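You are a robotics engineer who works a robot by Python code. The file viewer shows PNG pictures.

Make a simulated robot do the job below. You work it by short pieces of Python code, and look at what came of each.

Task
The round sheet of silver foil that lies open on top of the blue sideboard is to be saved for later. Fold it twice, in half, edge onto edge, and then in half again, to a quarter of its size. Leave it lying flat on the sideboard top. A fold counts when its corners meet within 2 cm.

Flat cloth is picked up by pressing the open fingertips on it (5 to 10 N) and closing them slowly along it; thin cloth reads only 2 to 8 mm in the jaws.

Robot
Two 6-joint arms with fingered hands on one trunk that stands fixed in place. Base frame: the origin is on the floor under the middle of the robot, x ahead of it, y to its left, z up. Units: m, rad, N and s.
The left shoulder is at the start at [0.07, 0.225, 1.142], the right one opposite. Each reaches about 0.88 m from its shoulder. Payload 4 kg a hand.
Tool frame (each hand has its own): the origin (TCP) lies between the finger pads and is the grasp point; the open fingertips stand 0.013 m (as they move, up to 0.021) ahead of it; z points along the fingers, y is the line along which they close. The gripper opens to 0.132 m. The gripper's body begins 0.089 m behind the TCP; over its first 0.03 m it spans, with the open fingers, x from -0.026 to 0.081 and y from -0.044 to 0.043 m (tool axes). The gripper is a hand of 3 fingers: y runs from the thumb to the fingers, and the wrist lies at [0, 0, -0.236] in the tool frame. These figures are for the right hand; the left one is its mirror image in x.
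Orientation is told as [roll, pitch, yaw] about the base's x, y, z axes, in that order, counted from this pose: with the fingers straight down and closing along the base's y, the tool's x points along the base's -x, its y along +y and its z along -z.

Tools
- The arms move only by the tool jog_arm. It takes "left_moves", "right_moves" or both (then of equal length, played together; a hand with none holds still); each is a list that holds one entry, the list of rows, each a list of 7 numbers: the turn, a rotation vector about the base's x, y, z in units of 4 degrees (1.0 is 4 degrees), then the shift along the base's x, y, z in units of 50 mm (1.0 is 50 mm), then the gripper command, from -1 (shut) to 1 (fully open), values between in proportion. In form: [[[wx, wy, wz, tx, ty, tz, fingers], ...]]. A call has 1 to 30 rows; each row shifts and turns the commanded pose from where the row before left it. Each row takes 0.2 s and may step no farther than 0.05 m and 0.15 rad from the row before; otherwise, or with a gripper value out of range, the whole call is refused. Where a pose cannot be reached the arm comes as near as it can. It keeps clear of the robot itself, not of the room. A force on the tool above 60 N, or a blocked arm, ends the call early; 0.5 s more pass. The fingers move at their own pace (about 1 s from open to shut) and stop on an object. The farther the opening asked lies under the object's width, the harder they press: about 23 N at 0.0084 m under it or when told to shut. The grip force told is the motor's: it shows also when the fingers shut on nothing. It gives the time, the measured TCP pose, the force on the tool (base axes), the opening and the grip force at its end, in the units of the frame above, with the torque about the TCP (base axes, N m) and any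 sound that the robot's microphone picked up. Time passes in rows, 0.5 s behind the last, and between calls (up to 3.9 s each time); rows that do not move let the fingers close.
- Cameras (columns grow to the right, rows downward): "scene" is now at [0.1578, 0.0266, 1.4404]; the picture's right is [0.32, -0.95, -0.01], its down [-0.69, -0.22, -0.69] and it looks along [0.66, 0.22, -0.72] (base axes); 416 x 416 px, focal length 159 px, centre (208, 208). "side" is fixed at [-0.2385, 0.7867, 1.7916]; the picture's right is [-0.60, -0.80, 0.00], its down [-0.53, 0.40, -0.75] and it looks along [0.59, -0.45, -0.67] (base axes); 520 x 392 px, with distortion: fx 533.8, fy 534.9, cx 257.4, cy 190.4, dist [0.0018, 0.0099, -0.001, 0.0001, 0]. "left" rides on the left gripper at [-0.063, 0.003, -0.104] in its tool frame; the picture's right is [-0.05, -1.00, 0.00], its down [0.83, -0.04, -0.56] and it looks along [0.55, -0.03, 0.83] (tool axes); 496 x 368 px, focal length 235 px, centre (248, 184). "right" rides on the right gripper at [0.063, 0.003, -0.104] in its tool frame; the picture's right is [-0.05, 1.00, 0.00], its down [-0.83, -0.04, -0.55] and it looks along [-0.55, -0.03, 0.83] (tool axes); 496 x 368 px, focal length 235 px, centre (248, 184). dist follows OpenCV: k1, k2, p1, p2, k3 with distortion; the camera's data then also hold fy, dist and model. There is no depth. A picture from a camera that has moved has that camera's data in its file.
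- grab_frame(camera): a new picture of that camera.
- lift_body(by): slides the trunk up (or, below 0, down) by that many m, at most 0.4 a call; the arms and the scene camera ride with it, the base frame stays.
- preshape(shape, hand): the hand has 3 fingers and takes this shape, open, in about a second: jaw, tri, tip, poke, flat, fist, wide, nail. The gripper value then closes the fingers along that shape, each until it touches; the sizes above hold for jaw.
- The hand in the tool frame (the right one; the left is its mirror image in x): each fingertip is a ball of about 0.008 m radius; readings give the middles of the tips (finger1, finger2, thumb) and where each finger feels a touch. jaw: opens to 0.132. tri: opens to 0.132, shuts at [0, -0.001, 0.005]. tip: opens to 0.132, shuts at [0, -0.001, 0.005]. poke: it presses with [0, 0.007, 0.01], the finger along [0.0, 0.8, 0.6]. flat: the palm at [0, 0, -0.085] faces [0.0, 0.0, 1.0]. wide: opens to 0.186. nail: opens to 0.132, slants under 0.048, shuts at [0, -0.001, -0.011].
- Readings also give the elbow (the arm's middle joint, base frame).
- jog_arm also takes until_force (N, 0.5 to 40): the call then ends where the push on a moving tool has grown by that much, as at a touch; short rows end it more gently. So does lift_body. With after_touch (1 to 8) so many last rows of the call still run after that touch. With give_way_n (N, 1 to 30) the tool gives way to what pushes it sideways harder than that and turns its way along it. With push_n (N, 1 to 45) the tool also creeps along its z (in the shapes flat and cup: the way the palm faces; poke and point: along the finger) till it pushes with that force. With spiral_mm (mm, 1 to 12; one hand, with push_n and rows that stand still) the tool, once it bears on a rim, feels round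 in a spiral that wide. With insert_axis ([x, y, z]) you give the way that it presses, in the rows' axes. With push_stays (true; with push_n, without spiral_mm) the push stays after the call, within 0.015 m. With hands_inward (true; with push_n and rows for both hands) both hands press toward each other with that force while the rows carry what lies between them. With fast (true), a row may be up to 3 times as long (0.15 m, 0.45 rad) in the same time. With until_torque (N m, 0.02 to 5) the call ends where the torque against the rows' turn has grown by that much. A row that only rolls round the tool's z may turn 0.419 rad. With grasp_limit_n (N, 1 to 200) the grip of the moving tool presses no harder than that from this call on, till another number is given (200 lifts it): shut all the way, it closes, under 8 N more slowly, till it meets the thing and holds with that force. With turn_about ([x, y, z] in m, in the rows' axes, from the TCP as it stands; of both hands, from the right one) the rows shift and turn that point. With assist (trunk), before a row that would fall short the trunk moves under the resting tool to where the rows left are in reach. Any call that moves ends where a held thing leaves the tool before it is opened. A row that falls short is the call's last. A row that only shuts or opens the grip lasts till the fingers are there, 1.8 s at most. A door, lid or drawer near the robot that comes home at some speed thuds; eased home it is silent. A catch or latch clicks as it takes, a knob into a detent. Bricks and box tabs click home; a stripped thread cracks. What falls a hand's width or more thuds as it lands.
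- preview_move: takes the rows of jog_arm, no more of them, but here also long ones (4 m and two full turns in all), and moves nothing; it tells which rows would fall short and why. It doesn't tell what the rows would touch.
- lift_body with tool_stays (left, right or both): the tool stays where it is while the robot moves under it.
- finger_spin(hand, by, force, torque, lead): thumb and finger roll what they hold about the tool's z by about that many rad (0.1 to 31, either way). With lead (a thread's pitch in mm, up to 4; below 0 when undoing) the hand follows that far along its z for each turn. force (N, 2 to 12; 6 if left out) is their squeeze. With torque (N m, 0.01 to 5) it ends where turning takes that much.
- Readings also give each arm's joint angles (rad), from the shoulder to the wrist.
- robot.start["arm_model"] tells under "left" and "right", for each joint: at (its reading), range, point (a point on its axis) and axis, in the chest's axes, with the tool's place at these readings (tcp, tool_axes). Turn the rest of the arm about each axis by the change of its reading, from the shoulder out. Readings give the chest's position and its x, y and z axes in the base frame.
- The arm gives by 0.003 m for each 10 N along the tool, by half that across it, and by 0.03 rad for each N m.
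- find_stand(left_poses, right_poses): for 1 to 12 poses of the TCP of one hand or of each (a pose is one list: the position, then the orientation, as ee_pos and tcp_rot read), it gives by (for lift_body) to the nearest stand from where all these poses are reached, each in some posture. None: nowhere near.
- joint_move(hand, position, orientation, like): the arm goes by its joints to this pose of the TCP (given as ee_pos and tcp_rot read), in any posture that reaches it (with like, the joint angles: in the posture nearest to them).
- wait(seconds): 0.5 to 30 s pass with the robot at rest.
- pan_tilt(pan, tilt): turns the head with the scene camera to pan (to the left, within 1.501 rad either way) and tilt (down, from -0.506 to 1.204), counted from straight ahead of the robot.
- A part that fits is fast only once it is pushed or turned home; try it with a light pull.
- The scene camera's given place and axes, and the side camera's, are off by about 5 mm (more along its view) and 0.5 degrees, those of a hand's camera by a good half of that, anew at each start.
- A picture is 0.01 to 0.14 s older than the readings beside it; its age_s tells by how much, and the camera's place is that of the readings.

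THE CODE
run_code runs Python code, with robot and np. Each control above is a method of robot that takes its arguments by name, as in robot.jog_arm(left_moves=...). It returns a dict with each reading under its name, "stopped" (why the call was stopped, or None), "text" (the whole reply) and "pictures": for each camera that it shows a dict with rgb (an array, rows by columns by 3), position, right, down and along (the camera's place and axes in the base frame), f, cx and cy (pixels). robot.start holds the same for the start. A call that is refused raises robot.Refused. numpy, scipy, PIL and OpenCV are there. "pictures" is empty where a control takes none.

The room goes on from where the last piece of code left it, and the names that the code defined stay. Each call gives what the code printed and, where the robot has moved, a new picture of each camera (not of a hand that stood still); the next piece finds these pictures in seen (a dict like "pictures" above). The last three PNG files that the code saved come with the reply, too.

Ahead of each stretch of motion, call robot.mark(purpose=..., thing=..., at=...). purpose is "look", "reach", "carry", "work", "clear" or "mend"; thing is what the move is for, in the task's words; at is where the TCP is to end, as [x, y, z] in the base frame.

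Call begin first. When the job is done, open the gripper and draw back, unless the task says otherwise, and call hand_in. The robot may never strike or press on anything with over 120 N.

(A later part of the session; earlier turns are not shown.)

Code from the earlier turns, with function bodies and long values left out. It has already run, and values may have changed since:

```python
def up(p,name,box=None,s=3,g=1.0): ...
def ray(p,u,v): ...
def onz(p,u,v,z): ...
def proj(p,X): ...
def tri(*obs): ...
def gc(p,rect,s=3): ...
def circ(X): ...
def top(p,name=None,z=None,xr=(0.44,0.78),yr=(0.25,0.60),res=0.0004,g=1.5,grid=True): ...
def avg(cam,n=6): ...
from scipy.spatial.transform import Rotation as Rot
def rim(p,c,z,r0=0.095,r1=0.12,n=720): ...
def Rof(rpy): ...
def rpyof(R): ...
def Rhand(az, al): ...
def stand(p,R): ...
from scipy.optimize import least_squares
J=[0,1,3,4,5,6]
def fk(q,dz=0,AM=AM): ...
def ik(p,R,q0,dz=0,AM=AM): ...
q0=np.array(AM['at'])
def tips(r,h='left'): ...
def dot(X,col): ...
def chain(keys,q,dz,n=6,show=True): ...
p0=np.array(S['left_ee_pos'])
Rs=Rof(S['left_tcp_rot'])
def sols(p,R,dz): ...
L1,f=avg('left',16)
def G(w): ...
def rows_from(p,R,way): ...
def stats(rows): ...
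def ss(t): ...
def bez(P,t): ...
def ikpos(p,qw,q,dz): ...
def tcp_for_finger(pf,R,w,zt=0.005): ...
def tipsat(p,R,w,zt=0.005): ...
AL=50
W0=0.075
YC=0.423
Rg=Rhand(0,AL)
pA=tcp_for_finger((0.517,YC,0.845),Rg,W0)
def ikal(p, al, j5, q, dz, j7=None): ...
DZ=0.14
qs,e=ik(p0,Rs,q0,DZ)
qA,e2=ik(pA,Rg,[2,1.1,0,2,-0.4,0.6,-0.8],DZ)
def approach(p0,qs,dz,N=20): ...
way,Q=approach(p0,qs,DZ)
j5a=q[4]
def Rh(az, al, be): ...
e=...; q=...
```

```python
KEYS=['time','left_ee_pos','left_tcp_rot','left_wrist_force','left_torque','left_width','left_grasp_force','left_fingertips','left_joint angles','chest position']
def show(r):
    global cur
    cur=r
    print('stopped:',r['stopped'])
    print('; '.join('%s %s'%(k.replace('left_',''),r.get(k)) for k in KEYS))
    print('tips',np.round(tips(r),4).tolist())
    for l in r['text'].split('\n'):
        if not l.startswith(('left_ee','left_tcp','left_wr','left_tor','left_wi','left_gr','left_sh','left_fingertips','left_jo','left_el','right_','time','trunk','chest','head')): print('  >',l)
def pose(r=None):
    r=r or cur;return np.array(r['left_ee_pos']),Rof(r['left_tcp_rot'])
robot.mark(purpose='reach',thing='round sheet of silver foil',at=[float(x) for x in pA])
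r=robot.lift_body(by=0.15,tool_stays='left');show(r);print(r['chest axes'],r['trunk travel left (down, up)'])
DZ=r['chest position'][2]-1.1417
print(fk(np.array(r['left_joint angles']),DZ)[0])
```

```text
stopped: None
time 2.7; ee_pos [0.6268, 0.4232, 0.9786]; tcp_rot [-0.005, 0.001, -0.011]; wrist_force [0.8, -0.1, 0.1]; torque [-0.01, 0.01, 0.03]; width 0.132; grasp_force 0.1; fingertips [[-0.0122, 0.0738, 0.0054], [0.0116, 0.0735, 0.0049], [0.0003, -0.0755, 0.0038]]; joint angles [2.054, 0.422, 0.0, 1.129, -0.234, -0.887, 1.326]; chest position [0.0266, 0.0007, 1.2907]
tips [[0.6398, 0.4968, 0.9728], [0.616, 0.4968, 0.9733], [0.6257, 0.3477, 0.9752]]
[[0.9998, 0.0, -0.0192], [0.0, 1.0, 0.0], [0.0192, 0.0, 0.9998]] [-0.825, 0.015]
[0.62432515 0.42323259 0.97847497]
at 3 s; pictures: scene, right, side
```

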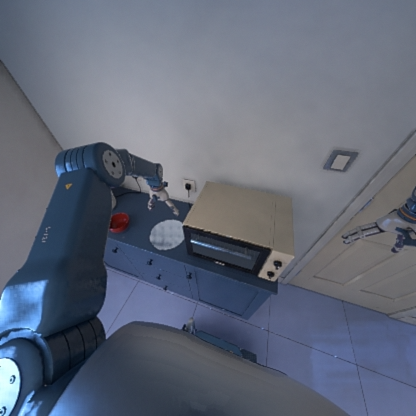

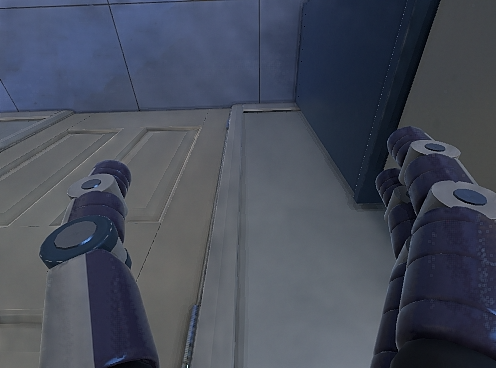

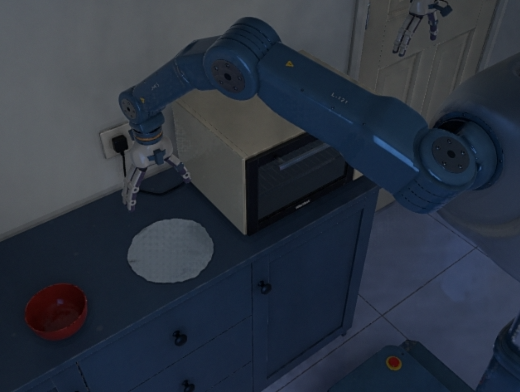

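```python
CH=np.array([0.0481,0.0005,1.1418]);DZ=0.149
pc,Rc=pose();qs=np.array(cur['left_joint angles'])
qA,e2=ik(pA,Rg,[2,1.1,0,2,-0.4,0.6,-0.8],DZ);print(np.round(qA,2))
def approach(N=22):
    way=[];q=qs.copy();Q=[]
    for i in range(1,N+1):
        t=ss(i/N);p=bez([pc,(0.55,YC,0.93),pA+[-0.002,0,0.045],pA],t)
        ta=1-(1-t)**1.8
        q,e=ikal(p,90+(AL-90)*ta,qs[4]*(1-t)+qA[4]*t+0.45*np.sin(np.pi*t),q,DZ,qs[6]*(1-t)+qA[6]*t-0.45*np.sin(np.pi*t));R=fk(q,DZ)[1];w=0.132+(W0-0.132)*t
        way.append((p,R,G(w)));Q.append(q)
    return way,Q
way,Q=approach()
for (p,R,g),q in zip(way,Q): print(np.round(p,3),np.round(q[J],2),np.round(R[:,2],2),'thumb',np.round(tipsat(p,R,(g+1)*0.066)[1],3))
rows=rows_from(pc,Rc,way);print(stats(rows));print(robot.preview_move(left_moves=[rows])['text'])
```

```text
[ 1.86  0.93  0.    1.91 -0.56  0.69 -0.43]
[0.625 0.423 0.978] [ 2.06  0.43  1.15 -0.23 -0.87  1.31] [ 0.01 -0.02 -1.  ] thumb [0.624 0.348 0.975]
[0.621 0.423 0.975] [ 2.08  0.46  1.18 -0.21 -0.83  1.25] [ 0.03 -0.05 -1.  ] thumb [0.618 0.349 0.975]
[0.615 0.423 0.971] [ 2.1   0.5   1.23 -0.18 -0.78  1.17] [ 0.06 -0.09 -0.99] thumb [0.609 0.35  0.974]
[0.607 0.423 0.966] [ 2.13  0.56  1.29 -0.14 -0.73  1.05] [ 0.1  -0.15 -0.98] thumb [0.598 0.351 0.971]
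[0.597 0.423 0.959] [ 2.15  0.63  1.36 -0.1  -0.66  0.91] [ 0.15 -0.21 -0.97] thumb [0.584 0.353 0.967]
[0.586 0.423 0.951] [ 2.17  0.7   1.42 -0.05 -0.6   0.76] [ 0.2  -0.26 -0.94] thumb [0.569 0.356 0.961]
[0.573 0.423 0.941] [ 2.19  0.78  1.48 -0.01 -0.53  0.6 ] [ 0.26 -0.3  -0.92] thumb [0.553 0.359 0.952]
[0.561 0.423 0.931] [ 2.21  0.86  1.54  0.03 -0.47  0.43] [ 0.31 -0.33 -0.89] thumb [0.537 0.362 0.941]
[0.548 0.423 0.92 ] [ 2.22  0.94  1.6   0.06 -0.39  0.28] [ 0.36 -0.34 -0.87] thumb [0.521 0.364 0.928]
[0.535 0.423 0.909] [ 2.23  1.02  1.66  0.06 -0.3   0.13] [ 0.41 -0.33 -0.85] thumb [0.507 0.367 0.913]
[0.523 0.423 0.898] [ 2.24  1.1   1.73  0.05 -0.18 -0.  ] [ 0.45 -0.3  -0.84] thumb [0.494 0.37  0.897]
[0.513 0.423 0.886] [ 2.24  1.16  1.81  0.02 -0.03 -0.11] [ 0.5  -0.24 -0.83] thumb [0.483 0.372 0.879]
[0.503 0.423 0.875] [ 2.2   1.12  1.94 -0.03  0.3  -0.2 ] [ 0.55 -0.06 -0.83] thumb [0.474 0.379 0.854]
[0.496 0.423 0.865] [ 2.08  0.97  2.01 -0.1   0.59 -0.27] [ 0.58  0.09 -0.81] thumb [0.463 0.392 0.833]
[0.489 0.423 0.855] [ 2.02  0.93  2.01 -0.18  0.67 -0.32] [ 0.6   0.11 -0.79] thumb [0.455 0.4   0.821]
[0.485 0.423 0.846] [ 1.97  0.93  2.   -0.26  0.7  -0.35] [ 0.61  0.1  -0.78] thumb [0.45  0.406 0.811]
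[0.482 0.423 0.838] [ 1.94  0.93  1.98 -0.34  0.71 -0.38] [ 0.63  0.08 -0.78] thumb [0.447 0.411 0.804]
[0.48  0.423 0.832] [ 1.91  0.93  1.96 -0.41  0.71 -0.4 ] [ 0.64  0.06 -0.77] thumb [0.446 0.415 0.798]
[0.479 0.423 0.827] [ 1.88  0.93  1.94 -0.47  0.7  -0.41] [ 0.64  0.03 -0.77] thumb [0.445 0.418 0.793]
[0.479 0.423 0.823] [ 1.87  0.93  1.92 -0.52  0.69 -0.42] [ 0.64  0.02 -0.77] thumb [0.445 0.421 0.789]
[0.479 0.423 0.82 ] [ 1.86  0.93  1.91 -0.55  0.69 -0.43] [ 0.64  0.   -0.77] thumb [0.446 0.422 0.787]
[0.479 0.423 0.82 ] [ 1.86  0.93  1.91 -0.56  0.69 -0.43] [ 0.64  0.   -0.77] thumb [0.446 0.423 0.787]
n 22 max turn 0.315 max step 0.0168
left hand would fall short: row 13, 14, 15, 16, 17, 18, 19, 20, 21, 22 (row 13: the arm can't take that pose from this posture; short by 0.013 m and 0.227 rad; another posture of the arm reaches the last pose; with assist the robot looks for a place from which the rows are in reach)
left fingertips at the last pose, as now bent (base frame): [[0.537, 0.411, 0.866], [0.537, 0.435, 0.866], [0.422, 0.423, 0.77]]
at 3 s; pictures: scene, side
```

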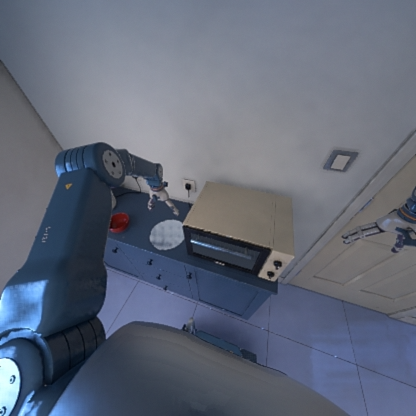

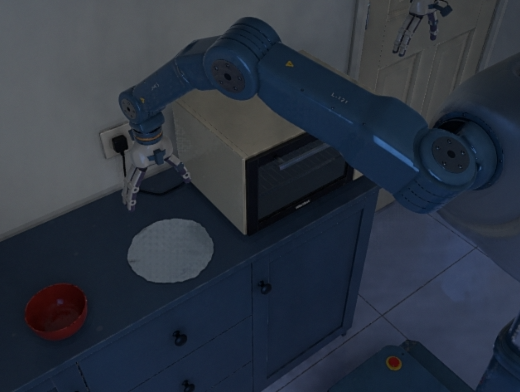

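```python
def approach(N,k,j5b,c1):
    way=[];q=qs.copy();Q=[]
    for i in range(1,N+1):
        t=ss(i/N);p=bez([pc,c1,pA+[0.0,0,0.035],pA],t)
        ta=1-(1-t)**k
        qw=[qs[4]*(1-t)+qA[4]*t+j5b*np.sin(np.pi*t),qs[5]*(1-ta)+qA[5]*ta,qs[6]*(1-t)+qA[6]*t]
        q,e=ikpos(p,qw,q,DZ);R=fk(q,DZ)[1];w=0.132+(W0-0.132)*t
        way.append((p,R,G(w)));Q.append(q)
    return way,Q
for k,j5b,c1 in [(1,0,(0.58,YC,0.89)),(1.5,0,(0.58,YC,0.89)),(1.3,0.4,(0.58,YC,0.89)),(2,0.4,(0.58,YC,0.9))]:
    way,Q=approach(24,k,j5b,c1);rows=rows_from(pc,Rc,way);print(k,j5b,stats(rows));print(robot.preview_move(left_moves=[rows])['text'])
    for (p,R,g),q in list(zip(way,Q))[2::3]: print('  ',np.round(p,3),np.round(q[J],2),np.round(R[:,2],2),'thumb',np.round(tipsat(p,R,(g+1)*0.066)[1],3))
```

```text
1 0 n 24 max turn 0.113 max step 0.0157
left hand would fall short: row 14, 15, 16, 19, 20 (row 14: the arm can't take that pose from this posture; short by 0.011 m and 0.07 rad; another posture of the arm reaches the last pose; with assist the robot looks for a place from which the rows are in reach)
left fingertips at the last pose, as now bent (base frame): [[0.537, 0.411, 0.866], [0.537, 0.435, 0.865], [0.423, 0.423, 0.77]]
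   [0.62  0.423 0.967] [ 2.06  0.44  1.19 -0.25 -0.82  1.25] [ 0.02 -0.01 -1.  ] thumb [0.614 0.35  0.964]
   [0.601 0.423 0.941] [ 2.09  0.5   1.33 -0.29 -0.64  1.05] [ 0.08 -0.03 -1.  ] thumb [0.582 0.355 0.937]
   [0.571 0.423 0.909] [ 2.12  0.63  1.52 -0.34 -0.39  0.77] [ 0.19 -0.08 -0.98] thumb [0.539 0.366 0.903]
   [0.535 0.423 0.879] [ 2.13  0.84  1.7  -0.4  -0.1   0.45] [ 0.35 -0.14 -0.93] thumb [0.498 0.376 0.868]
   [0.504 0.423 0.855] [ 2.1   1.01  1.84 -0.46  0.19  0.13] [ 0.5  -0.13 -0.86] thumb [0.467 0.387 0.834]
   [0.486 0.423 0.836] [ 2.    1.02  1.9  -0.51  0.44 -0.15] [ 0.58 -0.06 -0.82] thumb [0.449 0.403 0.807]
   [0.479 0.423 0.824] [ 1.9   0.96  1.91 -0.55  0.62 -0.35] [ 0.62 -0.01 -0.78] thumb [0.445 0.417 0.791]
   [0.479 0.423 0.82 ] [ 1.86  0.93  1.91 -0.56  0.69 -0.43] [ 0.64  0.   -0.77] thumb [0.446 0.423 0.787]
1.5 0 n 24 max turn 0.119 max step 0.0157
left hand would fall short: row 11, 12, 13, 14, 15, 16, 17, 18, 21 (row 11: the arm can't take that pose from this posture; short by 0.005 m and 0.035 rad; another posture of the arm reaches the last pose; with assist the robot looks for a place from which the rows are in reach)
left fingertips at the last pose, as now bent (base frame): [[0.537, 0.411, 0.866], [0.537, 0.435, 0.865], [0.423, 0.423, 0.77]]
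   [0.62  0.423 0.967] [ 2.08  0.45  1.21 -0.25 -0.79  1.25] [ 0.04 -0.02 -1.  ] thumb [0.614 0.35  0.964]
   [0.601 0.423 0.941] [ 2.13  0.55  1.41 -0.29 -0.53  1.05] [ 0.16 -0.06 -0.99] thumb [0.584 0.355 0.938]
   [0.571 0.423 0.909] [ 2.16  0.74  1.63 -0.34 -0.2   0.77] [ 0.33 -0.12 -0.94] thumb [0.545 0.363 0.903]
   [0.535 0.423 0.879] [ 2.15  0.94  1.8  -0.4   0.13  0.45] [ 0.5  -0.12 -0.86] thumb [0.506 0.372 0.864]
   [0.504 0.423 0.855] [ 2.06  1.02  1.9  -0.46  0.41  0.13] [ 0.59 -0.06 -0.8 ] thumb [0.472 0.386 0.828]
   [0.486 0.423 0.836] [ 1.95  0.99  1.93 -0.51  0.59 -0.15] [ 0.63 -0.01 -0.78] thumb [0.451 0.404 0.804]
   [0.479 0.423 0.824] [ 1.88  0.95  1.92 -0.55  0.67 -0.35] [ 0.64  0.   -0.77] thumb [0.446 0.418 0.791]
   [0.479 0.423 0.82 ] [ 1.86  0.93  1.91 -0.56  0.69 -0.43] [ 0.64  0.   -0.77] thumb [0.446 0.423 0.787]
1.3 0.4 n 24 max turn 0.157 max step 0.0157
left hand would fall short: row 12, 13, 14, 15, 16, 18, 19, 20, 21, 22, 23, 24 (row 12: the arm can't take that pose from this posture; short by 0.005 m and 0.035 rad; another posture of the arm reaches the last pose; with assist the robot looks for a place from which the rows are in reach)
left fingertips at the last pose, as now bent (base frame): [[0.537, 0.411, 0.866], [0.537, 0.435, 0.865], [0.423, 0.423, 0.77]]
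   [0.62  0.423 0.967] [ 2.07  0.47  1.2  -0.19 -0.8   1.25] [ 0.05 -0.06 -1.  ] thumb [0.618 0.349 0.968]
   [0.601 0.423 0.941] [ 2.12  0.61  1.37 -0.1  -0.58  1.05] [ 0.18 -0.16 -0.97] thumb [0.598 0.353 0.948]
   [0.571 0.423 0.909] [ 2.15  0.77  1.58 -0.   -0.27  0.77] [ 0.34 -0.2  -0.92] thumb [0.565 0.358 0.916]
   [0.535 0.423 0.879] [2.15 0.9  1.77 0.   0.05 0.45] [ 0.44 -0.12 -0.89] thumb [0.522 0.364 0.876]
   [0.504 0.423 0.855] [ 2.08  0.94  1.9  -0.12  0.33  0.13] [ 0.5  -0.02 -0.86] thumb [0.478 0.378 0.836]
   [0.486 0.423 0.836] [ 1.98  0.95  1.94 -0.32  0.55 -0.15] [ 0.57  0.03 -0.82] thumb [0.452 0.399 0.807]
   [0.479 0.423 0.824] [ 1.89  0.94  1.92 -0.49  0.66 -0.35] [ 0.63  0.02 -0.78] thumb [0.445 0.416 0.791]
   [0.479 0.423 0.82 ] [ 1.86  0.93  1.91 -0.56  0.69 -0.43] [ 0.64  0.   -0.77] thumb [0.446 0.423 0.787]
2 0.4 n 24 max turn 0.153 max step 0.0158
left hand would fall short: row 10, 11, 12, 13, 14, 15, 16, 17, 18, 19, 20, 21, 22, 23, 24 (row 10: the arm can't take that pose from this posture; short by 0.012 m and 0.052 rad; another posture of the arm reaches the last pose; with assist the robot looks for a place from which the rows are in reach)
left fingertips at the last pose, as now bent (base frame): [[0.537, 0.411, 0.866], [0.537, 0.435, 0.865], [0.423, 0.423, 0.77]]
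   [0.62  0.423 0.969] [ 2.1   0.49  1.24 -0.19 -0.75  1.25] [ 0.08 -0.07 -0.99] thumb [0.619 0.349 0.97 ]
   [0.601 0.423 0.944] [ 2.17  0.67  1.47 -0.1  -0.43  1.05] [ 0.28 -0.17 -0.94] thumb [0.601 0.353 0.953]
   [0.571 0.423 0.913] [ 2.2   0.85  1.71 -0.   -0.05  0.77] [ 0.46 -0.14 -0.88] thumb [0.571 0.357 0.919]
   [0.535 0.423 0.883] [2.15 0.9  1.88 0.   0.29 0.45] [ 0.52 -0.01 -0.85] thumb [0.526 0.364 0.873]
   [0.504 0.423 0.857] [ 2.05  0.9   1.96 -0.12  0.53  0.13] [ 0.56  0.07 -0.83] thumb [0.48  0.38  0.832]
   [0.486 0.423 0.837] [ 1.95  0.92  1.96 -0.32  0.65 -0.15] [ 0.6   0.06 -0.79] thumb [0.453 0.4   0.805]
   [0.479 0.423 0.824] [ 1.88  0.93  1.93 -0.49  0.68 -0.35] [ 0.63  0.02 -0.77] thumb [0.446 0.417 0.791]
   [0.479 0.423 0.82 ] [ 1.86  0.93  1.91 -0.56  0.69 -0.43] [ 0.64  0.   -0.77] thumb [0.446 0.423 0.787]
at 3 s; pictures: scene, side
```

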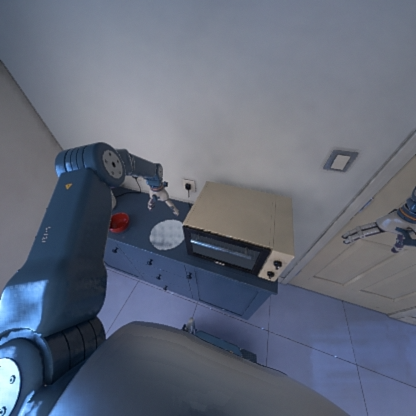

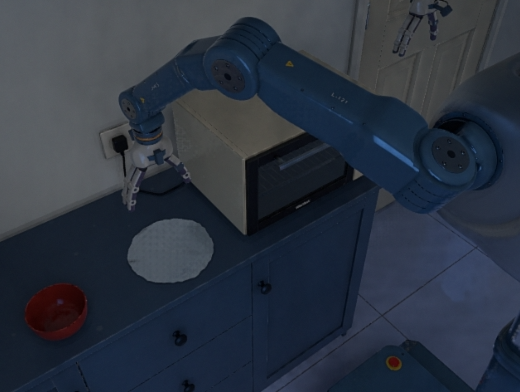

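```python
def jpath(qa,qb,w,n=10):
    for t in np.linspace(0,1,n+1):
        q=qa*(1-t)+qb*t;p,R,_=fk(q,DZ);f,th_=tipsat(p,R,w)
        print('  %.1f'%t,np.round(p,3),'z',np.round(R[:,2],2),'y',np.round(R[:,1],2),'fing',np.round(f,3),'thumb',np.round(th_,3))
pB=pA+np.array([0.003,0,0.03]);qB,e=ik(pB,Rg,qA,DZ);print(np.round(qB,2))
jpath(qs,qB,0.132)
print('fold crossing')
qa,e=ik(np.array([0.468,YC,0.855]),Rhand(0,52),qA,DZ);print(np.round(qa,2),e)
for p,al in [((0.57,YC,0.90),88),((0.60,YC,0.885),90),((0.55,YC,0.90),80)]:
    qb,e=ik(np.array(p),Rhand(0,al),[2,0.6,0,1.5,-0.5,-0.5,0],DZ);print(np.round(qb,2),e);jpath(qa,qb,0.002,6)
```

```text
[ 2.02  1.08  0.    1.98 -0.44  0.58 -0.69]
  0.0 [0.627 0.423 0.979] z [-0. -0. -1.] y [ 0.01  1.   -0.  ] fing [0.628 0.497 0.973] thumb [0.626 0.348 0.975]
  0.1 [0.615 0.438 0.95 ] z [ 0.06 -0.02 -1.  ] y [ 0.18  0.98 -0.01] fing [0.629 0.511 0.945] thumb [0.601 0.364 0.946]
  0.2 [0.601 0.449 0.924] z [ 0.12 -0.03 -0.99] y [0.35 0.94 0.02] fing [0.627 0.518 0.92 ] thumb [0.576 0.379 0.919]
  0.3 [0.586 0.456 0.901] z [ 0.18 -0.04 -0.98] y [0.49 0.87 0.06] fing [0.624 0.52  0.9  ] thumb [0.55  0.391 0.893]
  0.4 [0.571 0.459 0.881] z [ 0.25 -0.04 -0.97] y [0.62 0.78 0.12] fing [0.618 0.516 0.885] thumb [0.525 0.4   0.868]
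  0.5 [0.555 0.458 0.865] z [ 0.31 -0.05 -0.95] y [0.72 0.67 0.2 ] fing [0.61  0.507 0.875] thumb [0.502 0.408 0.846]
  0.6 [0.539 0.454 0.853] z [ 0.38 -0.05 -0.92] y [0.79 0.54 0.29] fing [0.599 0.494 0.87 ] thumb [0.482 0.414 0.827]
  0.7 [0.524 0.448 0.845] z [ 0.45 -0.05 -0.89] y [0.82 0.41 0.39] fing [0.587 0.479 0.87 ] thumb [0.464 0.417 0.812]
  0.8 [0.509 0.441 0.842] z [ 0.52 -0.04 -0.86] y [0.83 0.27 0.49] fing [0.573 0.461 0.874] thumb [0.449 0.42  0.802]
  0.9 [0.495 0.432 0.844] z [ 0.58 -0.03 -0.81] y [0.81 0.14 0.57] fing [0.558 0.442 0.882] thumb [0.437 0.422 0.797]
  1.0 [0.482 0.423 0.85 ] z [ 0.64  0.   -0.77] y [ 0.77 -0.    0.64] fing [0.542 0.423 0.893] thumb [0.427 0.423 0.798]
fold crossing
[ 2.11  1.22  0.    2.02 -0.27  0.52 -0.98] 1.256623362930857e-12
[ 2.03  0.51  0.    1.4  -0.37 -0.56 -0.16] 1.6816270133170305e-09
  0.0 [0.468 0.423 0.855] z [ 0.62  0.   -0.79] y [ 0.79 -0.    0.62] fing [0.478 0.423 0.857] thumb [0.463 0.423 0.846]
  0.2 [0.486 0.426 0.85 ] z [ 0.55 -0.06 -0.83] y [ 0.84 -0.01  0.55] fing [0.496 0.426 0.851] thumb [0.48  0.426 0.841]
  0.3 [0.503 0.429 0.85 ] z [ 0.46 -0.1  -0.88] y [ 0.89 -0.02  0.46] fing [0.513 0.429 0.85 ] thumb [0.496 0.429 0.842]
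  0.5 [0.52  0.432 0.855] z [ 0.36 -0.12 -0.93] y [ 0.93 -0.03  0.36] fing [0.53  0.431 0.853] thumb [0.512 0.432 0.847]
  0.7 [0.536 0.432 0.864] z [ 0.25 -0.1  -0.96] y [ 0.97 -0.03  0.25] fing [0.546 0.431 0.862] thumb [0.528 0.432 0.858]
  0.8 [0.553 0.43  0.88 ] z [ 0.14 -0.06 -0.99] y [ 0.99 -0.03  0.14] fing [0.563 0.429 0.876] thumb [0.544 0.43  0.874]
  1.0 [0.57  0.423 0.9  ] z [ 0.03  0.   -1.  ] y [ 1.   -0.    0.03] fing [0.579 0.423 0.895] thumb [0.56  0.423 0.896]
[ 1.89  0.43  0.    1.17 -0.2  -0.69 -0.26] 1.7405109663628438e-10
  0.0 [0.468 0.423 0.855] z [ 0.62  0.   -0.79] y [ 0.79 -0.    0.62] fing [0.478 0.423 0.857] thumb [0.463 0.423 0.846]
  0.2 [0.484 0.441 0.842] z [ 0.53 -0.04 -0.85] y [ 0.85 -0.02  0.53] fing [0.494 0.441 0.842] thumb [0.477 0.441 0.833]
  0.3 [0.502 0.455 0.837] z [ 0.42 -0.06 -0.9 ] y [ 0.9  -0.03  0.43] fing [0.513 0.455 0.837] thumb [0.495 0.455 0.83 ]
  0.5 [0.525 0.463 0.841] z [ 0.32 -0.06 -0.95] y [ 0.95 -0.03  0.32] fing [0.535 0.462 0.839] thumb [0.516 0.463 0.834]
  0.7 [0.549 0.461 0.851] z [ 0.21 -0.05 -0.98] y [ 0.98 -0.03  0.21] fing [0.559 0.461 0.848] thumb [0.54  0.461 0.845]
  0.8 [0.575 0.448 0.866] z [ 0.1  -0.03 -0.99] y [ 0.99 -0.02  0.1 ] fing [0.585 0.448 0.862] thumb [0.566 0.448 0.861]
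  1.0 [0.6   0.423 0.885] z [-0.  0. -1.] y [ 1. -0.  0.] fing [0.609 0.423 0.88 ] thumb [0.59  0.423 0.881]
[ 2.14  0.63  0.    1.62 -0.72 -0.33  0.1 ] 9.140820533823207e-12
  0.0 [0.468 0.423 0.855] z [ 0.62  0.   -0.79] y [ 0.79 -0.    0.62] fing [0.478 0.423 0.857] thumb [0.463 0.423 0.846]
  0.2 [0.489 0.414 0.859] z [ 0.58 -0.08 -0.81] y [0.81 0.   0.58] fing [0.499 0.414 0.86 ] thumb [0.483 0.414 0.85 ]
  0.3 [0.505 0.407 0.863] z [ 0.52 -0.14 -0.84] y [ 0.85 -0.    0.53] fing [0.515 0.406 0.864] thumb [0.498 0.407 0.855]
  0.5 [0.517 0.404 0.868] z [ 0.44 -0.16 -0.88] y [ 0.89 -0.01  0.45] fing [0.528 0.403 0.868] thumb [0.51  0.404 0.86 ]
  0.7 [0.528 0.406 0.875] z [ 0.35 -0.15 -0.92] y [ 0.93 -0.02  0.36] fing [0.538 0.405 0.873] thumb [0.52  0.406 0.867]
  0.8 [0.538 0.413 0.885] z [ 0.26 -0.09 -0.96] y [ 0.96 -0.02  0.26] fing [0.548 0.412 0.882] thumb [0.53  0.412 0.878]
  1.0 [0.55  0.423 0.9  ] z [ 0.17  0.   -0.98] y [ 0.98 -0.    0.17] fing [0.56  0.423 0.897] thumb [0.541 0.423 0.894]
at 3 s; pictures: none, as the robot has not moved
```

```python
for pB,al in [((0.485,0.42,0.872),50),((0.49,0.42,0.875),54)]:
    pB=np.array(pB);RB=Rhand(0,al);qB,e=ik(pB,RB,qA,DZ);print(np.round(qB,2),e)
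    jpath(qs,qB,0.132)
```

```text
[ 2.16  1.22  0.    2.03 -0.25  0.52 -1.  ] 5.72423999118941e-10
  0.0 [0.627 0.423 0.979] z [-0. -0. -1.] y [ 0.01  1.   -0.  ] fing [0.628 0.497 0.973] thumb [0.626 0.348 0.975]
  0.1 [0.614 0.438 0.955] z [ 0.06 -0.04 -1.  ] y [ 0.19  0.98 -0.03] fing [0.629 0.51  0.948] thumb [0.601 0.364 0.953]
  0.2 [0.601 0.448 0.933] z [ 0.13 -0.07 -0.99] y [ 0.36  0.93 -0.01] fing [0.628 0.517 0.927] thumb [0.575 0.377 0.93 ]
  0.3 [0.586 0.454 0.914] z [ 0.2  -0.09 -0.98] y [0.5  0.86 0.03] fing [0.625 0.517 0.911] thumb [0.549 0.389 0.908]
  0.4 [0.571 0.456 0.898] z [ 0.27 -0.1  -0.96] y [0.63 0.77 0.1 ] fing [0.619 0.513 0.9  ] thumb [0.525 0.398 0.886]
  0.5 [0.556 0.455 0.884] z [ 0.34 -0.11 -0.93] y [0.72 0.67 0.19] fing [0.611 0.504 0.894] thumb [0.504 0.405 0.866]
  0.6 [0.541 0.451 0.875] z [ 0.41 -0.1  -0.9 ] y [0.78 0.55 0.3 ] fing [0.601 0.491 0.892] thumb [0.484 0.41  0.849]
  0.7 [0.527 0.445 0.868] z [ 0.48 -0.09 -0.87] y [0.81 0.42 0.4 ] fing [0.59  0.476 0.894] thumb [0.468 0.414 0.835]
  0.8 [0.513 0.438 0.866] z [ 0.54 -0.07 -0.84] y [0.82 0.28 0.5 ] fing [0.576 0.458 0.899] thumb [0.454 0.416 0.825]
  0.9 [0.499 0.429 0.867] z [ 0.6  -0.04 -0.8 ] y [0.8  0.14 0.59] fing [0.561 0.439 0.907] thumb [0.441 0.418 0.82 ]
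  1.0 [0.485 0.42  0.872] z [ 0.64  0.   -0.77] y [ 0.77 -0.    0.64] fing [0.545 0.42  0.916] thumb [0.43  0.42  0.821]
[ 2.19  1.17  0.    2.02 -0.06  0.46 -1.12] 8.904501902333653e-11
  0.0 [0.627 0.423 0.979] z [-0. -0. -1.] y [ 0.01  1.   -0.  ] fing [0.628 0.497 0.973] thumb [0.626 0.348 0.975]
  0.1 [0.617 0.433 0.957] z [ 0.06 -0.05 -1.  ] y [ 0.19  0.98 -0.04] fing [0.631 0.505 0.95 ] thumb [0.602 0.359 0.956]
  0.2 [0.605 0.44  0.939] z [ 0.14 -0.09 -0.99] y [ 0.36  0.93 -0.03] fing [0.632 0.509 0.931] thumb [0.579 0.37  0.937]
  0.3 [0.593 0.444 0.922] z [ 0.21 -0.11 -0.97] y [0.51 0.86 0.01] fing [0.632 0.507 0.918] thumb [0.556 0.379 0.917]
  0.4 [0.58  0.446 0.908] z [ 0.28 -0.13 -0.95] y [0.63 0.77 0.08] fing [0.628 0.502 0.909] thumb [0.534 0.387 0.898]
  0.5 [0.567 0.445 0.896] z [ 0.35 -0.13 -0.93] y [0.72 0.67 0.18] fing [0.622 0.494 0.904] thumb [0.514 0.394 0.879]
  0.6 [0.553 0.443 0.887] z [ 0.41 -0.12 -0.9 ] y [0.78 0.56 0.28] fing [0.613 0.483 0.903] thumb [0.496 0.401 0.862]
  0.7 [0.538 0.439 0.88 ] z [ 0.47 -0.11 -0.88] y [0.82 0.43 0.38] fing [0.601 0.47  0.904] thumb [0.479 0.406 0.848]
  0.8 [0.523 0.434 0.876] z [ 0.52 -0.08 -0.85] y [0.83 0.29 0.48] fing [0.587 0.455 0.907] thumb [0.463 0.411 0.837]
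  0.9 [0.507 0.427 0.874] z [ 0.56 -0.04 -0.83] y [0.82 0.15 0.55] fing [0.57  0.438 0.911] thumb [0.447 0.416 0.83 ]
  1.0 [0.49  0.42  0.875] z [ 0.59  0.   -0.81] y [ 0.81 -0.    0.59] fing [0.553 0.42  0.914] thumb [0.432 0.42  0.828]
at 3 s; pictures: none, as the robot has not moved
```

```python
pB=np.array((0.485,0.42,0.872));RB=Rhand(0,50);qB,e=ik(pB,RB,qA,DZ)
robot.mark(purpose='reach',thing='near edge of the silver foil',at=[0.483,0.423,0.785])
r=robot.joint_move(hand='left',position=pB.tolist(),orientation=rpyof(RB).tolist(),like=qB.tolist());show(r)
print(np.round(pose()[1],3),r['chest axes'],fk(np.array(r['left_joint angles']),DZ)[0])
```

```text
stopped: None
time 5.3; ee_pos [0.4882, 0.419, 0.8698]; tcp_rot [0.7, -0.001, -1.566]; wrist_force [-0.3, 0.4, -0.5]; torque [0.0, 0.01, -0.01]; width 0.132; grasp_force 0.1; fingertips [[-0.0122, 0.0738, 0.0054], [0.0116, 0.0735, 0.0049], [0.0003, -0.0755, 0.0038]]; joint angles [2.129, 1.168, 0.0, 2.023, -0.291, 0.536, -0.906]; chest position [0.0266, 0.0005, 1.2911]
tips [[0.5482, 0.4071, 0.9132], [0.5475, 0.4309, 0.9134], [0.4329, 0.419, 0.8183]]
[[-0.005  0.765  0.644]
 [ 1.     0.004  0.002]
 [-0.001  0.644 -0.765]] [[0.9998, 0.0, -0.0192], [0.0, 1.0, 0.0001], [0.0192, -0.0001, 0.9998]] [0.48682286 0.41991763 0.86868416]
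at 5 s; pictures: scene, left, side
```

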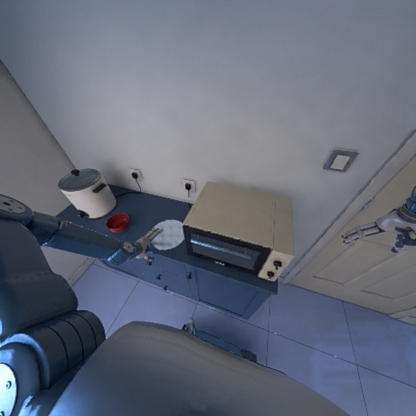

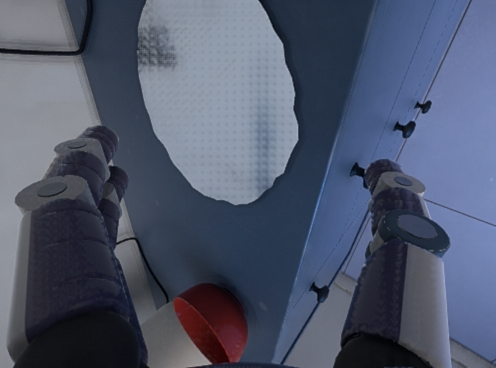

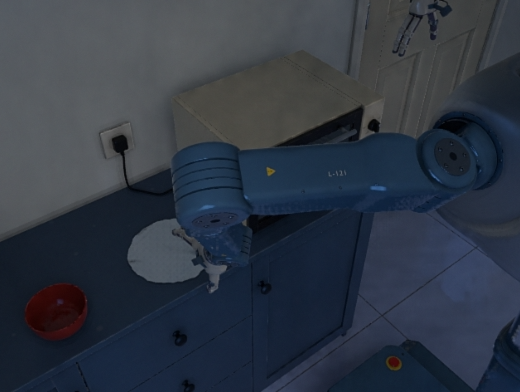

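```python
L2,f=avg('left',4)
print(L2['position'],np.round(L2['along'],3))
for z in (0.798,0.801,0.804,0.807):
    th,ra=rim(L1,(0.603,0.423),z,0.095,0.118,360);th,rb=rim(L2,(0.603,0.423),z,0.095,0.118,360)
    sel=np.arange(20,200);sel=sel[np.abs(ra[sel]-np.median(ra))<0.005]
    d=rb[sel]-ra[sel];A=np.c_[np.cos(th[sel]),np.sin(th[sel]),np.ones(len(sel))]
    ok=np.abs(d-np.median(d))<0.006
    print(z,np.round(np.linalg.lstsq(A[ok],d[ok],rcond=None)[0],4),'near rim',np.round(0.603-ra[180],4),np.round(0.603-rb[180],4))
top(L2,'a.png',z=0.801,g=1.3)
up(L2,'b.png',s=2.5,g=1.4)
```

```text
[0.4229 0.3553 0.9528] [ 0.51   0.556 -0.656]
0.798 [ 0.0059  0.0039 -0.0011] near rim 0.491 0.4983
0.801 [ 0.004   0.0019 -0.0007] near rim 0.4931 0.4965
0.804 [ 0.0006 -0.0008 -0.0003] near rim 0.4951 0.4952
0.807 [-0.0035 -0.0024 -0.0009] near rim 0.4972 0.4942
at 5 s; pictures: a.png, b.png
```

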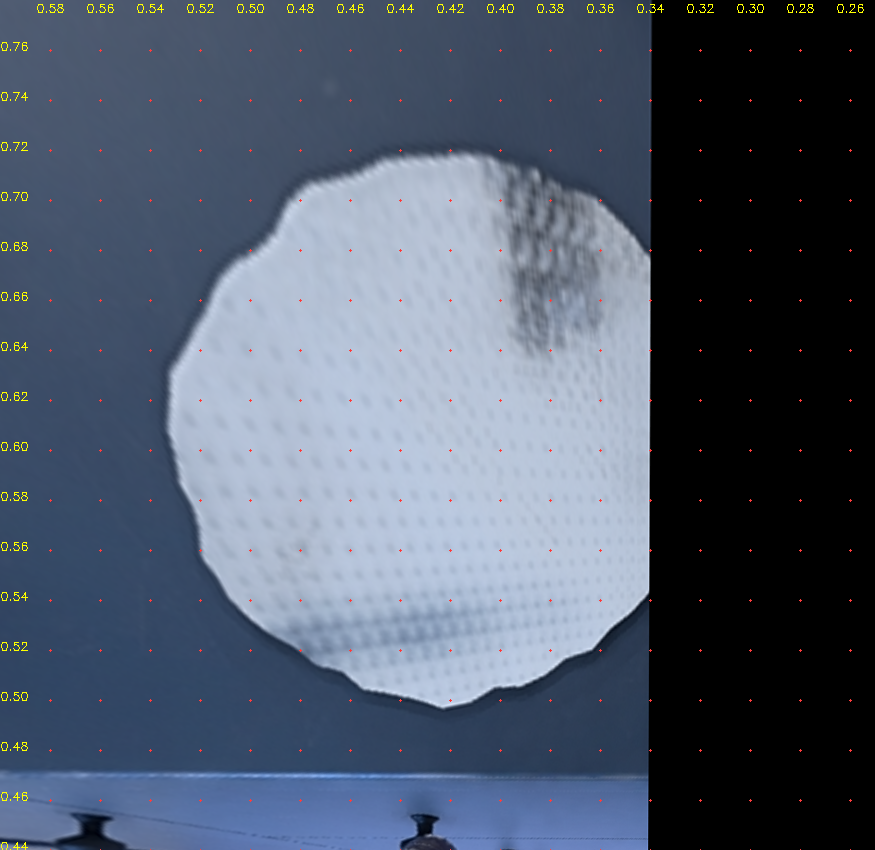

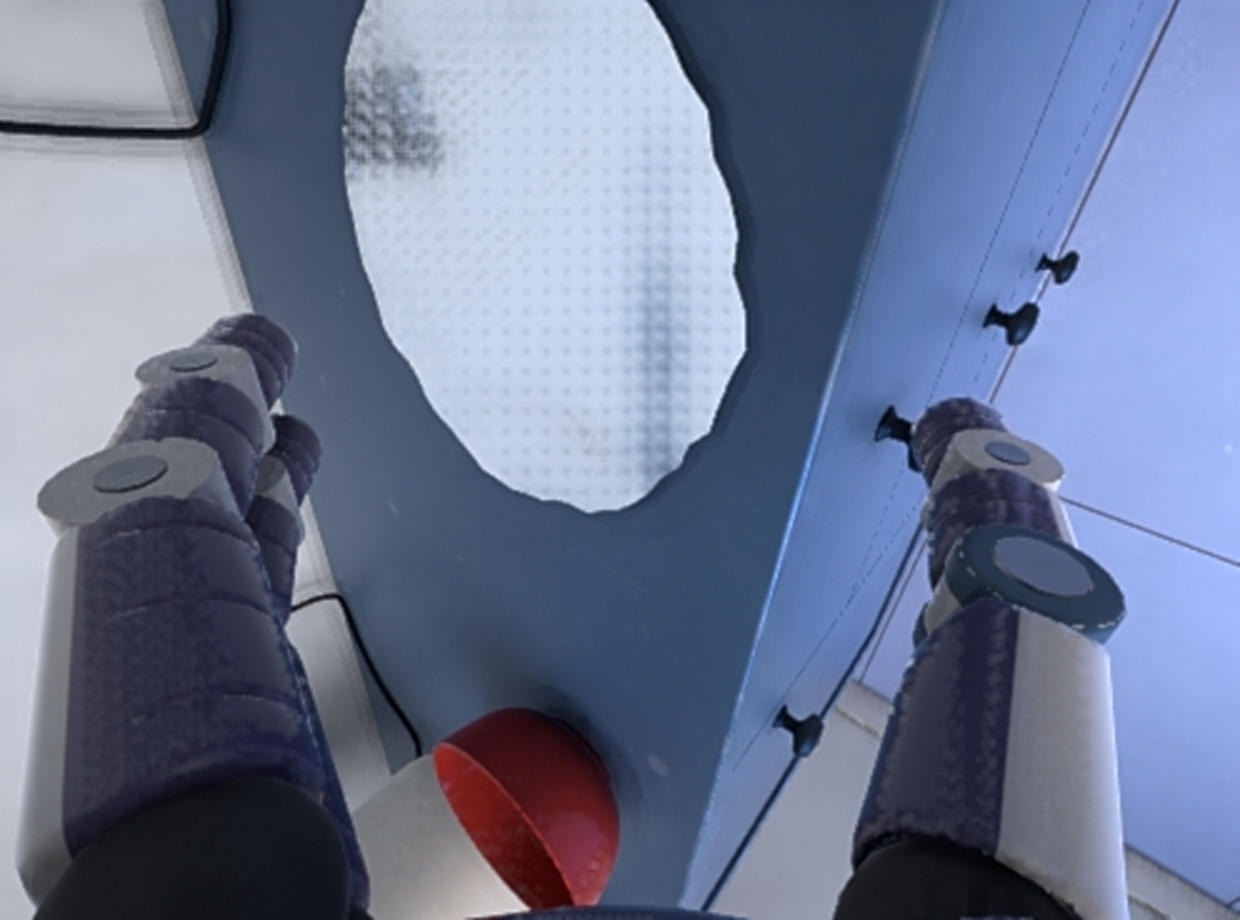

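```python
from scipy.spatial.transform import Slerp
def line(pa,Ra,ga,pb,Rb,gb,N,smooth=True,mid=None):
    sl=Slerp([0,1],Rot.from_matrix([Ra,Rb]));way=[]
    for i in range(1,N+1):
        t=ss(i/N) if smooth else i/N
        p=bez([pa]+(mid or [])+[pb],t);way.append((p,sl(t).as_matrix(),ga+(gb-ga)*t))
    return way
def go(way,preview=True,base=None,**kw):
    p,R=base or pose();rows=rows_from(p,R,way)
    if preview:
        t=robot.preview_move(left_moves=[rows])['text']
        if not t.startswith('every row'): print(stats(rows),t);raise RuntimeError('short')
    r=robot.jog_arm(left_moves=[rows],**kw);show(r);return r
W0=0.08;ZS=0.804
pc,Rc=pose()
p1=tcp_for_finger((0.520,YC,0.830),Rg,W0,0.010)
r=go(line(pc,Rc,1,p1,Rg,G(W0),8))
tp=tips(cur);print(tp)
assert tp[2,0]<0.457
pc,Rc=pose();f=tp[:2].mean(0)
p2=pc+np.array([0.521-f[0],YC-f[1],0.808-f[2]])
r=go(line(pc,Rc,G(W0),p2,Rg,G(W0),7,smooth=False),until_force=3)
up(r['pictures']['left'],'a.png',s=2.5,g=1.4) if 'left' in r['pictures'] else None
```

```text
stopped: None
time 8.2; ee_pos [0.4729, 0.4232, 0.8085]; tcp_rot [0.7, 0.004, -1.576]; wrist_force [-0.1, -0.8, 0.2]; torque [0.01, -0.03, -0.03]; width 0.0804; grasp_force 0.0; fingertips [[-0.0123, 0.0471, 0.0057], [0.0122, 0.0477, 0.0062], [-0.0007, -0.0501, 0.0042]]; joint angles [1.805, 0.901, 0.0, 1.883, -0.586, 0.717, -0.382]; chest position [0.0264, 0.0008, 1.2911]
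tips [[0.5125, 0.4106, 0.8344], [0.5134, 0.4351, 0.8345], [0.4373, 0.4228, 0.773]]
  > left joints allow a turn about the tool's z of: [2.618, -3.316]
[[0.51253103 0.41058977 0.83443364]
 [0.51343952 0.43508516 0.83453575]
 [0.4372847  0.42282728 0.77300984]]
stopped: None
time 10.0; ee_pos [0.4814, 0.4233, 0.7821]; tcp_rot [0.691, -0.001, -1.574]; wrist_force [0.2, -0.2, 0.8]; torque [0.03, -0.03, 0.02]; width 0.0803; grasp_force 0.1; fingertips [[-0.0119, 0.048, 0.0061], [0.0122, 0.0477, 0.0062], [-0.0007, -0.0501, 0.0042]]; joint angles [1.684, 0.775, 0.0, 1.784, -0.609, 0.761, -0.216]; chest position [0.0268, 0.0007, 1.2911]
tips [[0.5222, 0.4113, 0.808], [0.5221, 0.4354, 0.8077], [0.4455, 0.4227, 0.7469]]
  > left joints allow a turn about the tool's z of: [2.793, -3.142]
at 10 s; pictures: scene, left, side
```

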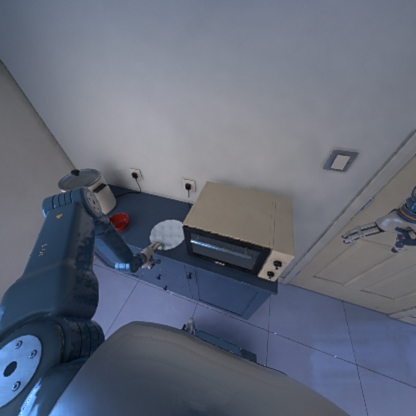

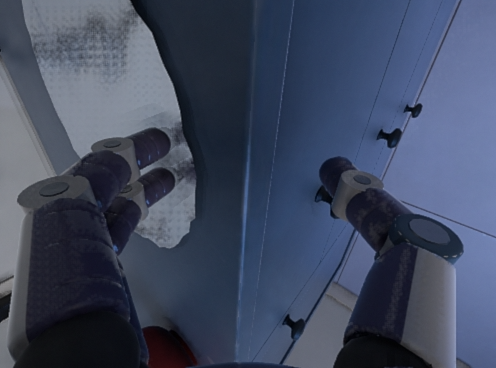

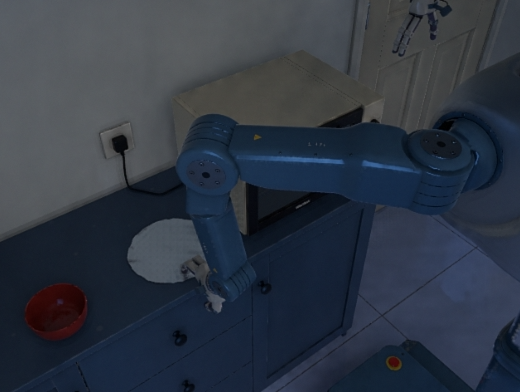

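```python
pc,Rc=pose()
r=go(line(pc,Rc,G(W0),pc+[0,0,-0.012],Rg,G(W0),8,smooth=False),until_force=3)
Lp,f=avg('left',3);up(Lp,'a.png',box=(0,0,400,300),s=3.5,g=1.6)
```

```text
stopped: stopped in row 4 (left hand): the force on the tool changed by as much as was asked; the commanded pose now lies on the row's line, as far along as the tool got
time 11.3; ee_pos [0.4832, 0.4225, 0.7808]; tcp_rot [0.698, 0.0, -1.568]; wrist_force [1.5, 0.5, 0.7]; torque [-0.01, -0.04, -0.01]; width 0.081; grasp_force 0.0; fingertips [[-0.0113, 0.0482, 0.0052], [0.0122, 0.0477, 0.0062], [-0.0007, -0.0501, 0.0042]]; joint angles [1.674, 0.763, 0.0, 1.778, -0.604, 0.777, -0.206]; chest position [0.0268, 0.0008, 1.2911]
tips [[0.5235, 0.4113, 0.8078], [0.5237, 0.4348, 0.8067], [0.4475, 0.4217, 0.7454]]
  > left joints allow a turn about the tool's z of: [2.793, -3.142]
  > stopped in row 4 (left hand): the force on the tool changed by as much as was asked; the commanded pose now lies on the row's line, as far along as the tool got
at 11 s; pictures: scene, side, a.png
```

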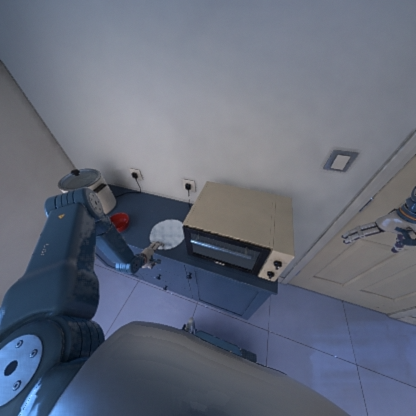

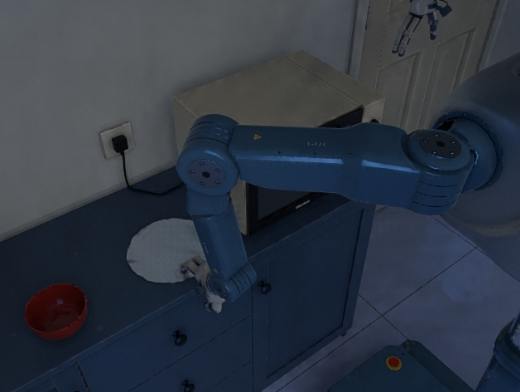

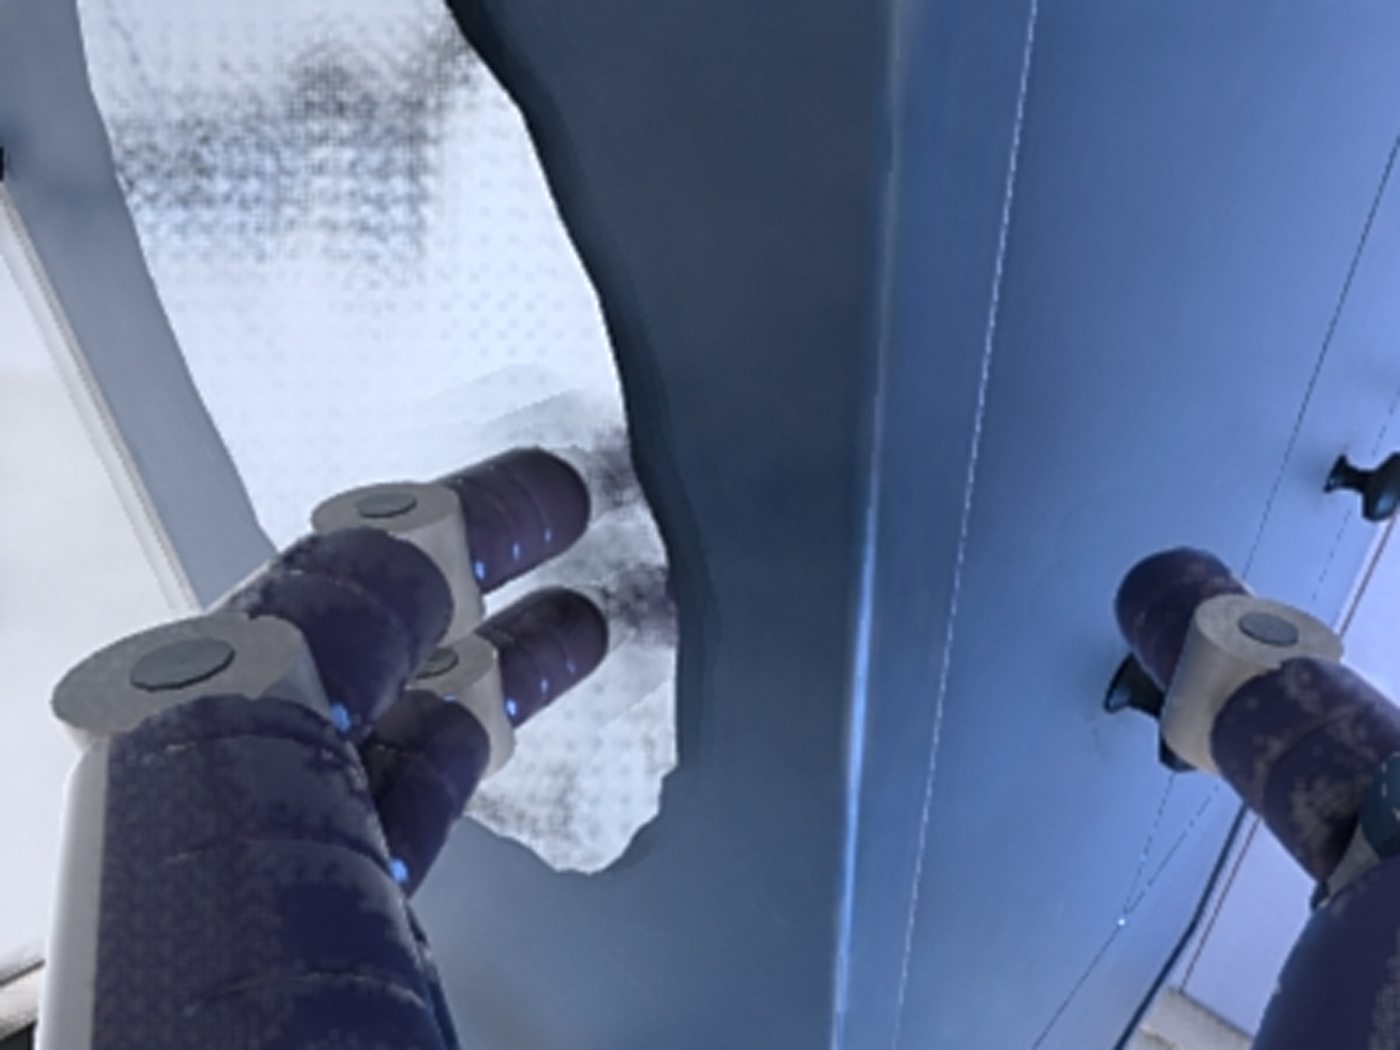

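```python
pc,Rc=pose()
pe=pc+[-0.0485,0,-0.0008]
robot.mark(purpose='work',thing='silver foil: slide its near edge out over the sideboard edge',at=pe.tolist())
way=[(pc+[0,0,-0.0008],Rc,G(W0))]+line(pc+[0,0,-0.0008],Rc,G(W0),pe,Rc,G(W0),11)
r=go(way)
Lp,f=avg('left',3);up(Lp,'a.png',box=(0,0,400,300),s=3.5,g=1.6)
Sp,f=avg('side',3);up(Sp,'b.png',box=(105,205,265,325),s=8,g=2.2)
```

```text
stopped: None
time 14.2; ee_pos [0.4325, 0.4234, 0.7802]; tcp_rot [0.699, 0.002, -1.569]; wrist_force [0.5, -0.4, 2.5]; torque [0.02, -0.09, 0.0]; width 0.0816; grasp_force 0.1; fingertips [[-0.0124, 0.0478, 0.0061], [0.0123, 0.0483, 0.0058], [-0.0007, -0.0501, 0.0042]]; joint angles [1.665, 0.89, 0.0, 1.876, -0.651, 0.848, -0.318]; chest position [0.0264, 0.0004, 1.2911]
tips [[0.473, 0.411, 0.8063], [0.4732, 0.4357, 0.8069], [0.3969, 0.4227, 0.7447]]
  > left joints allow a turn about the tool's z of: [2.618, -3.142]
at 14 s; pictures: scene, left, side, a.png, b.png
```

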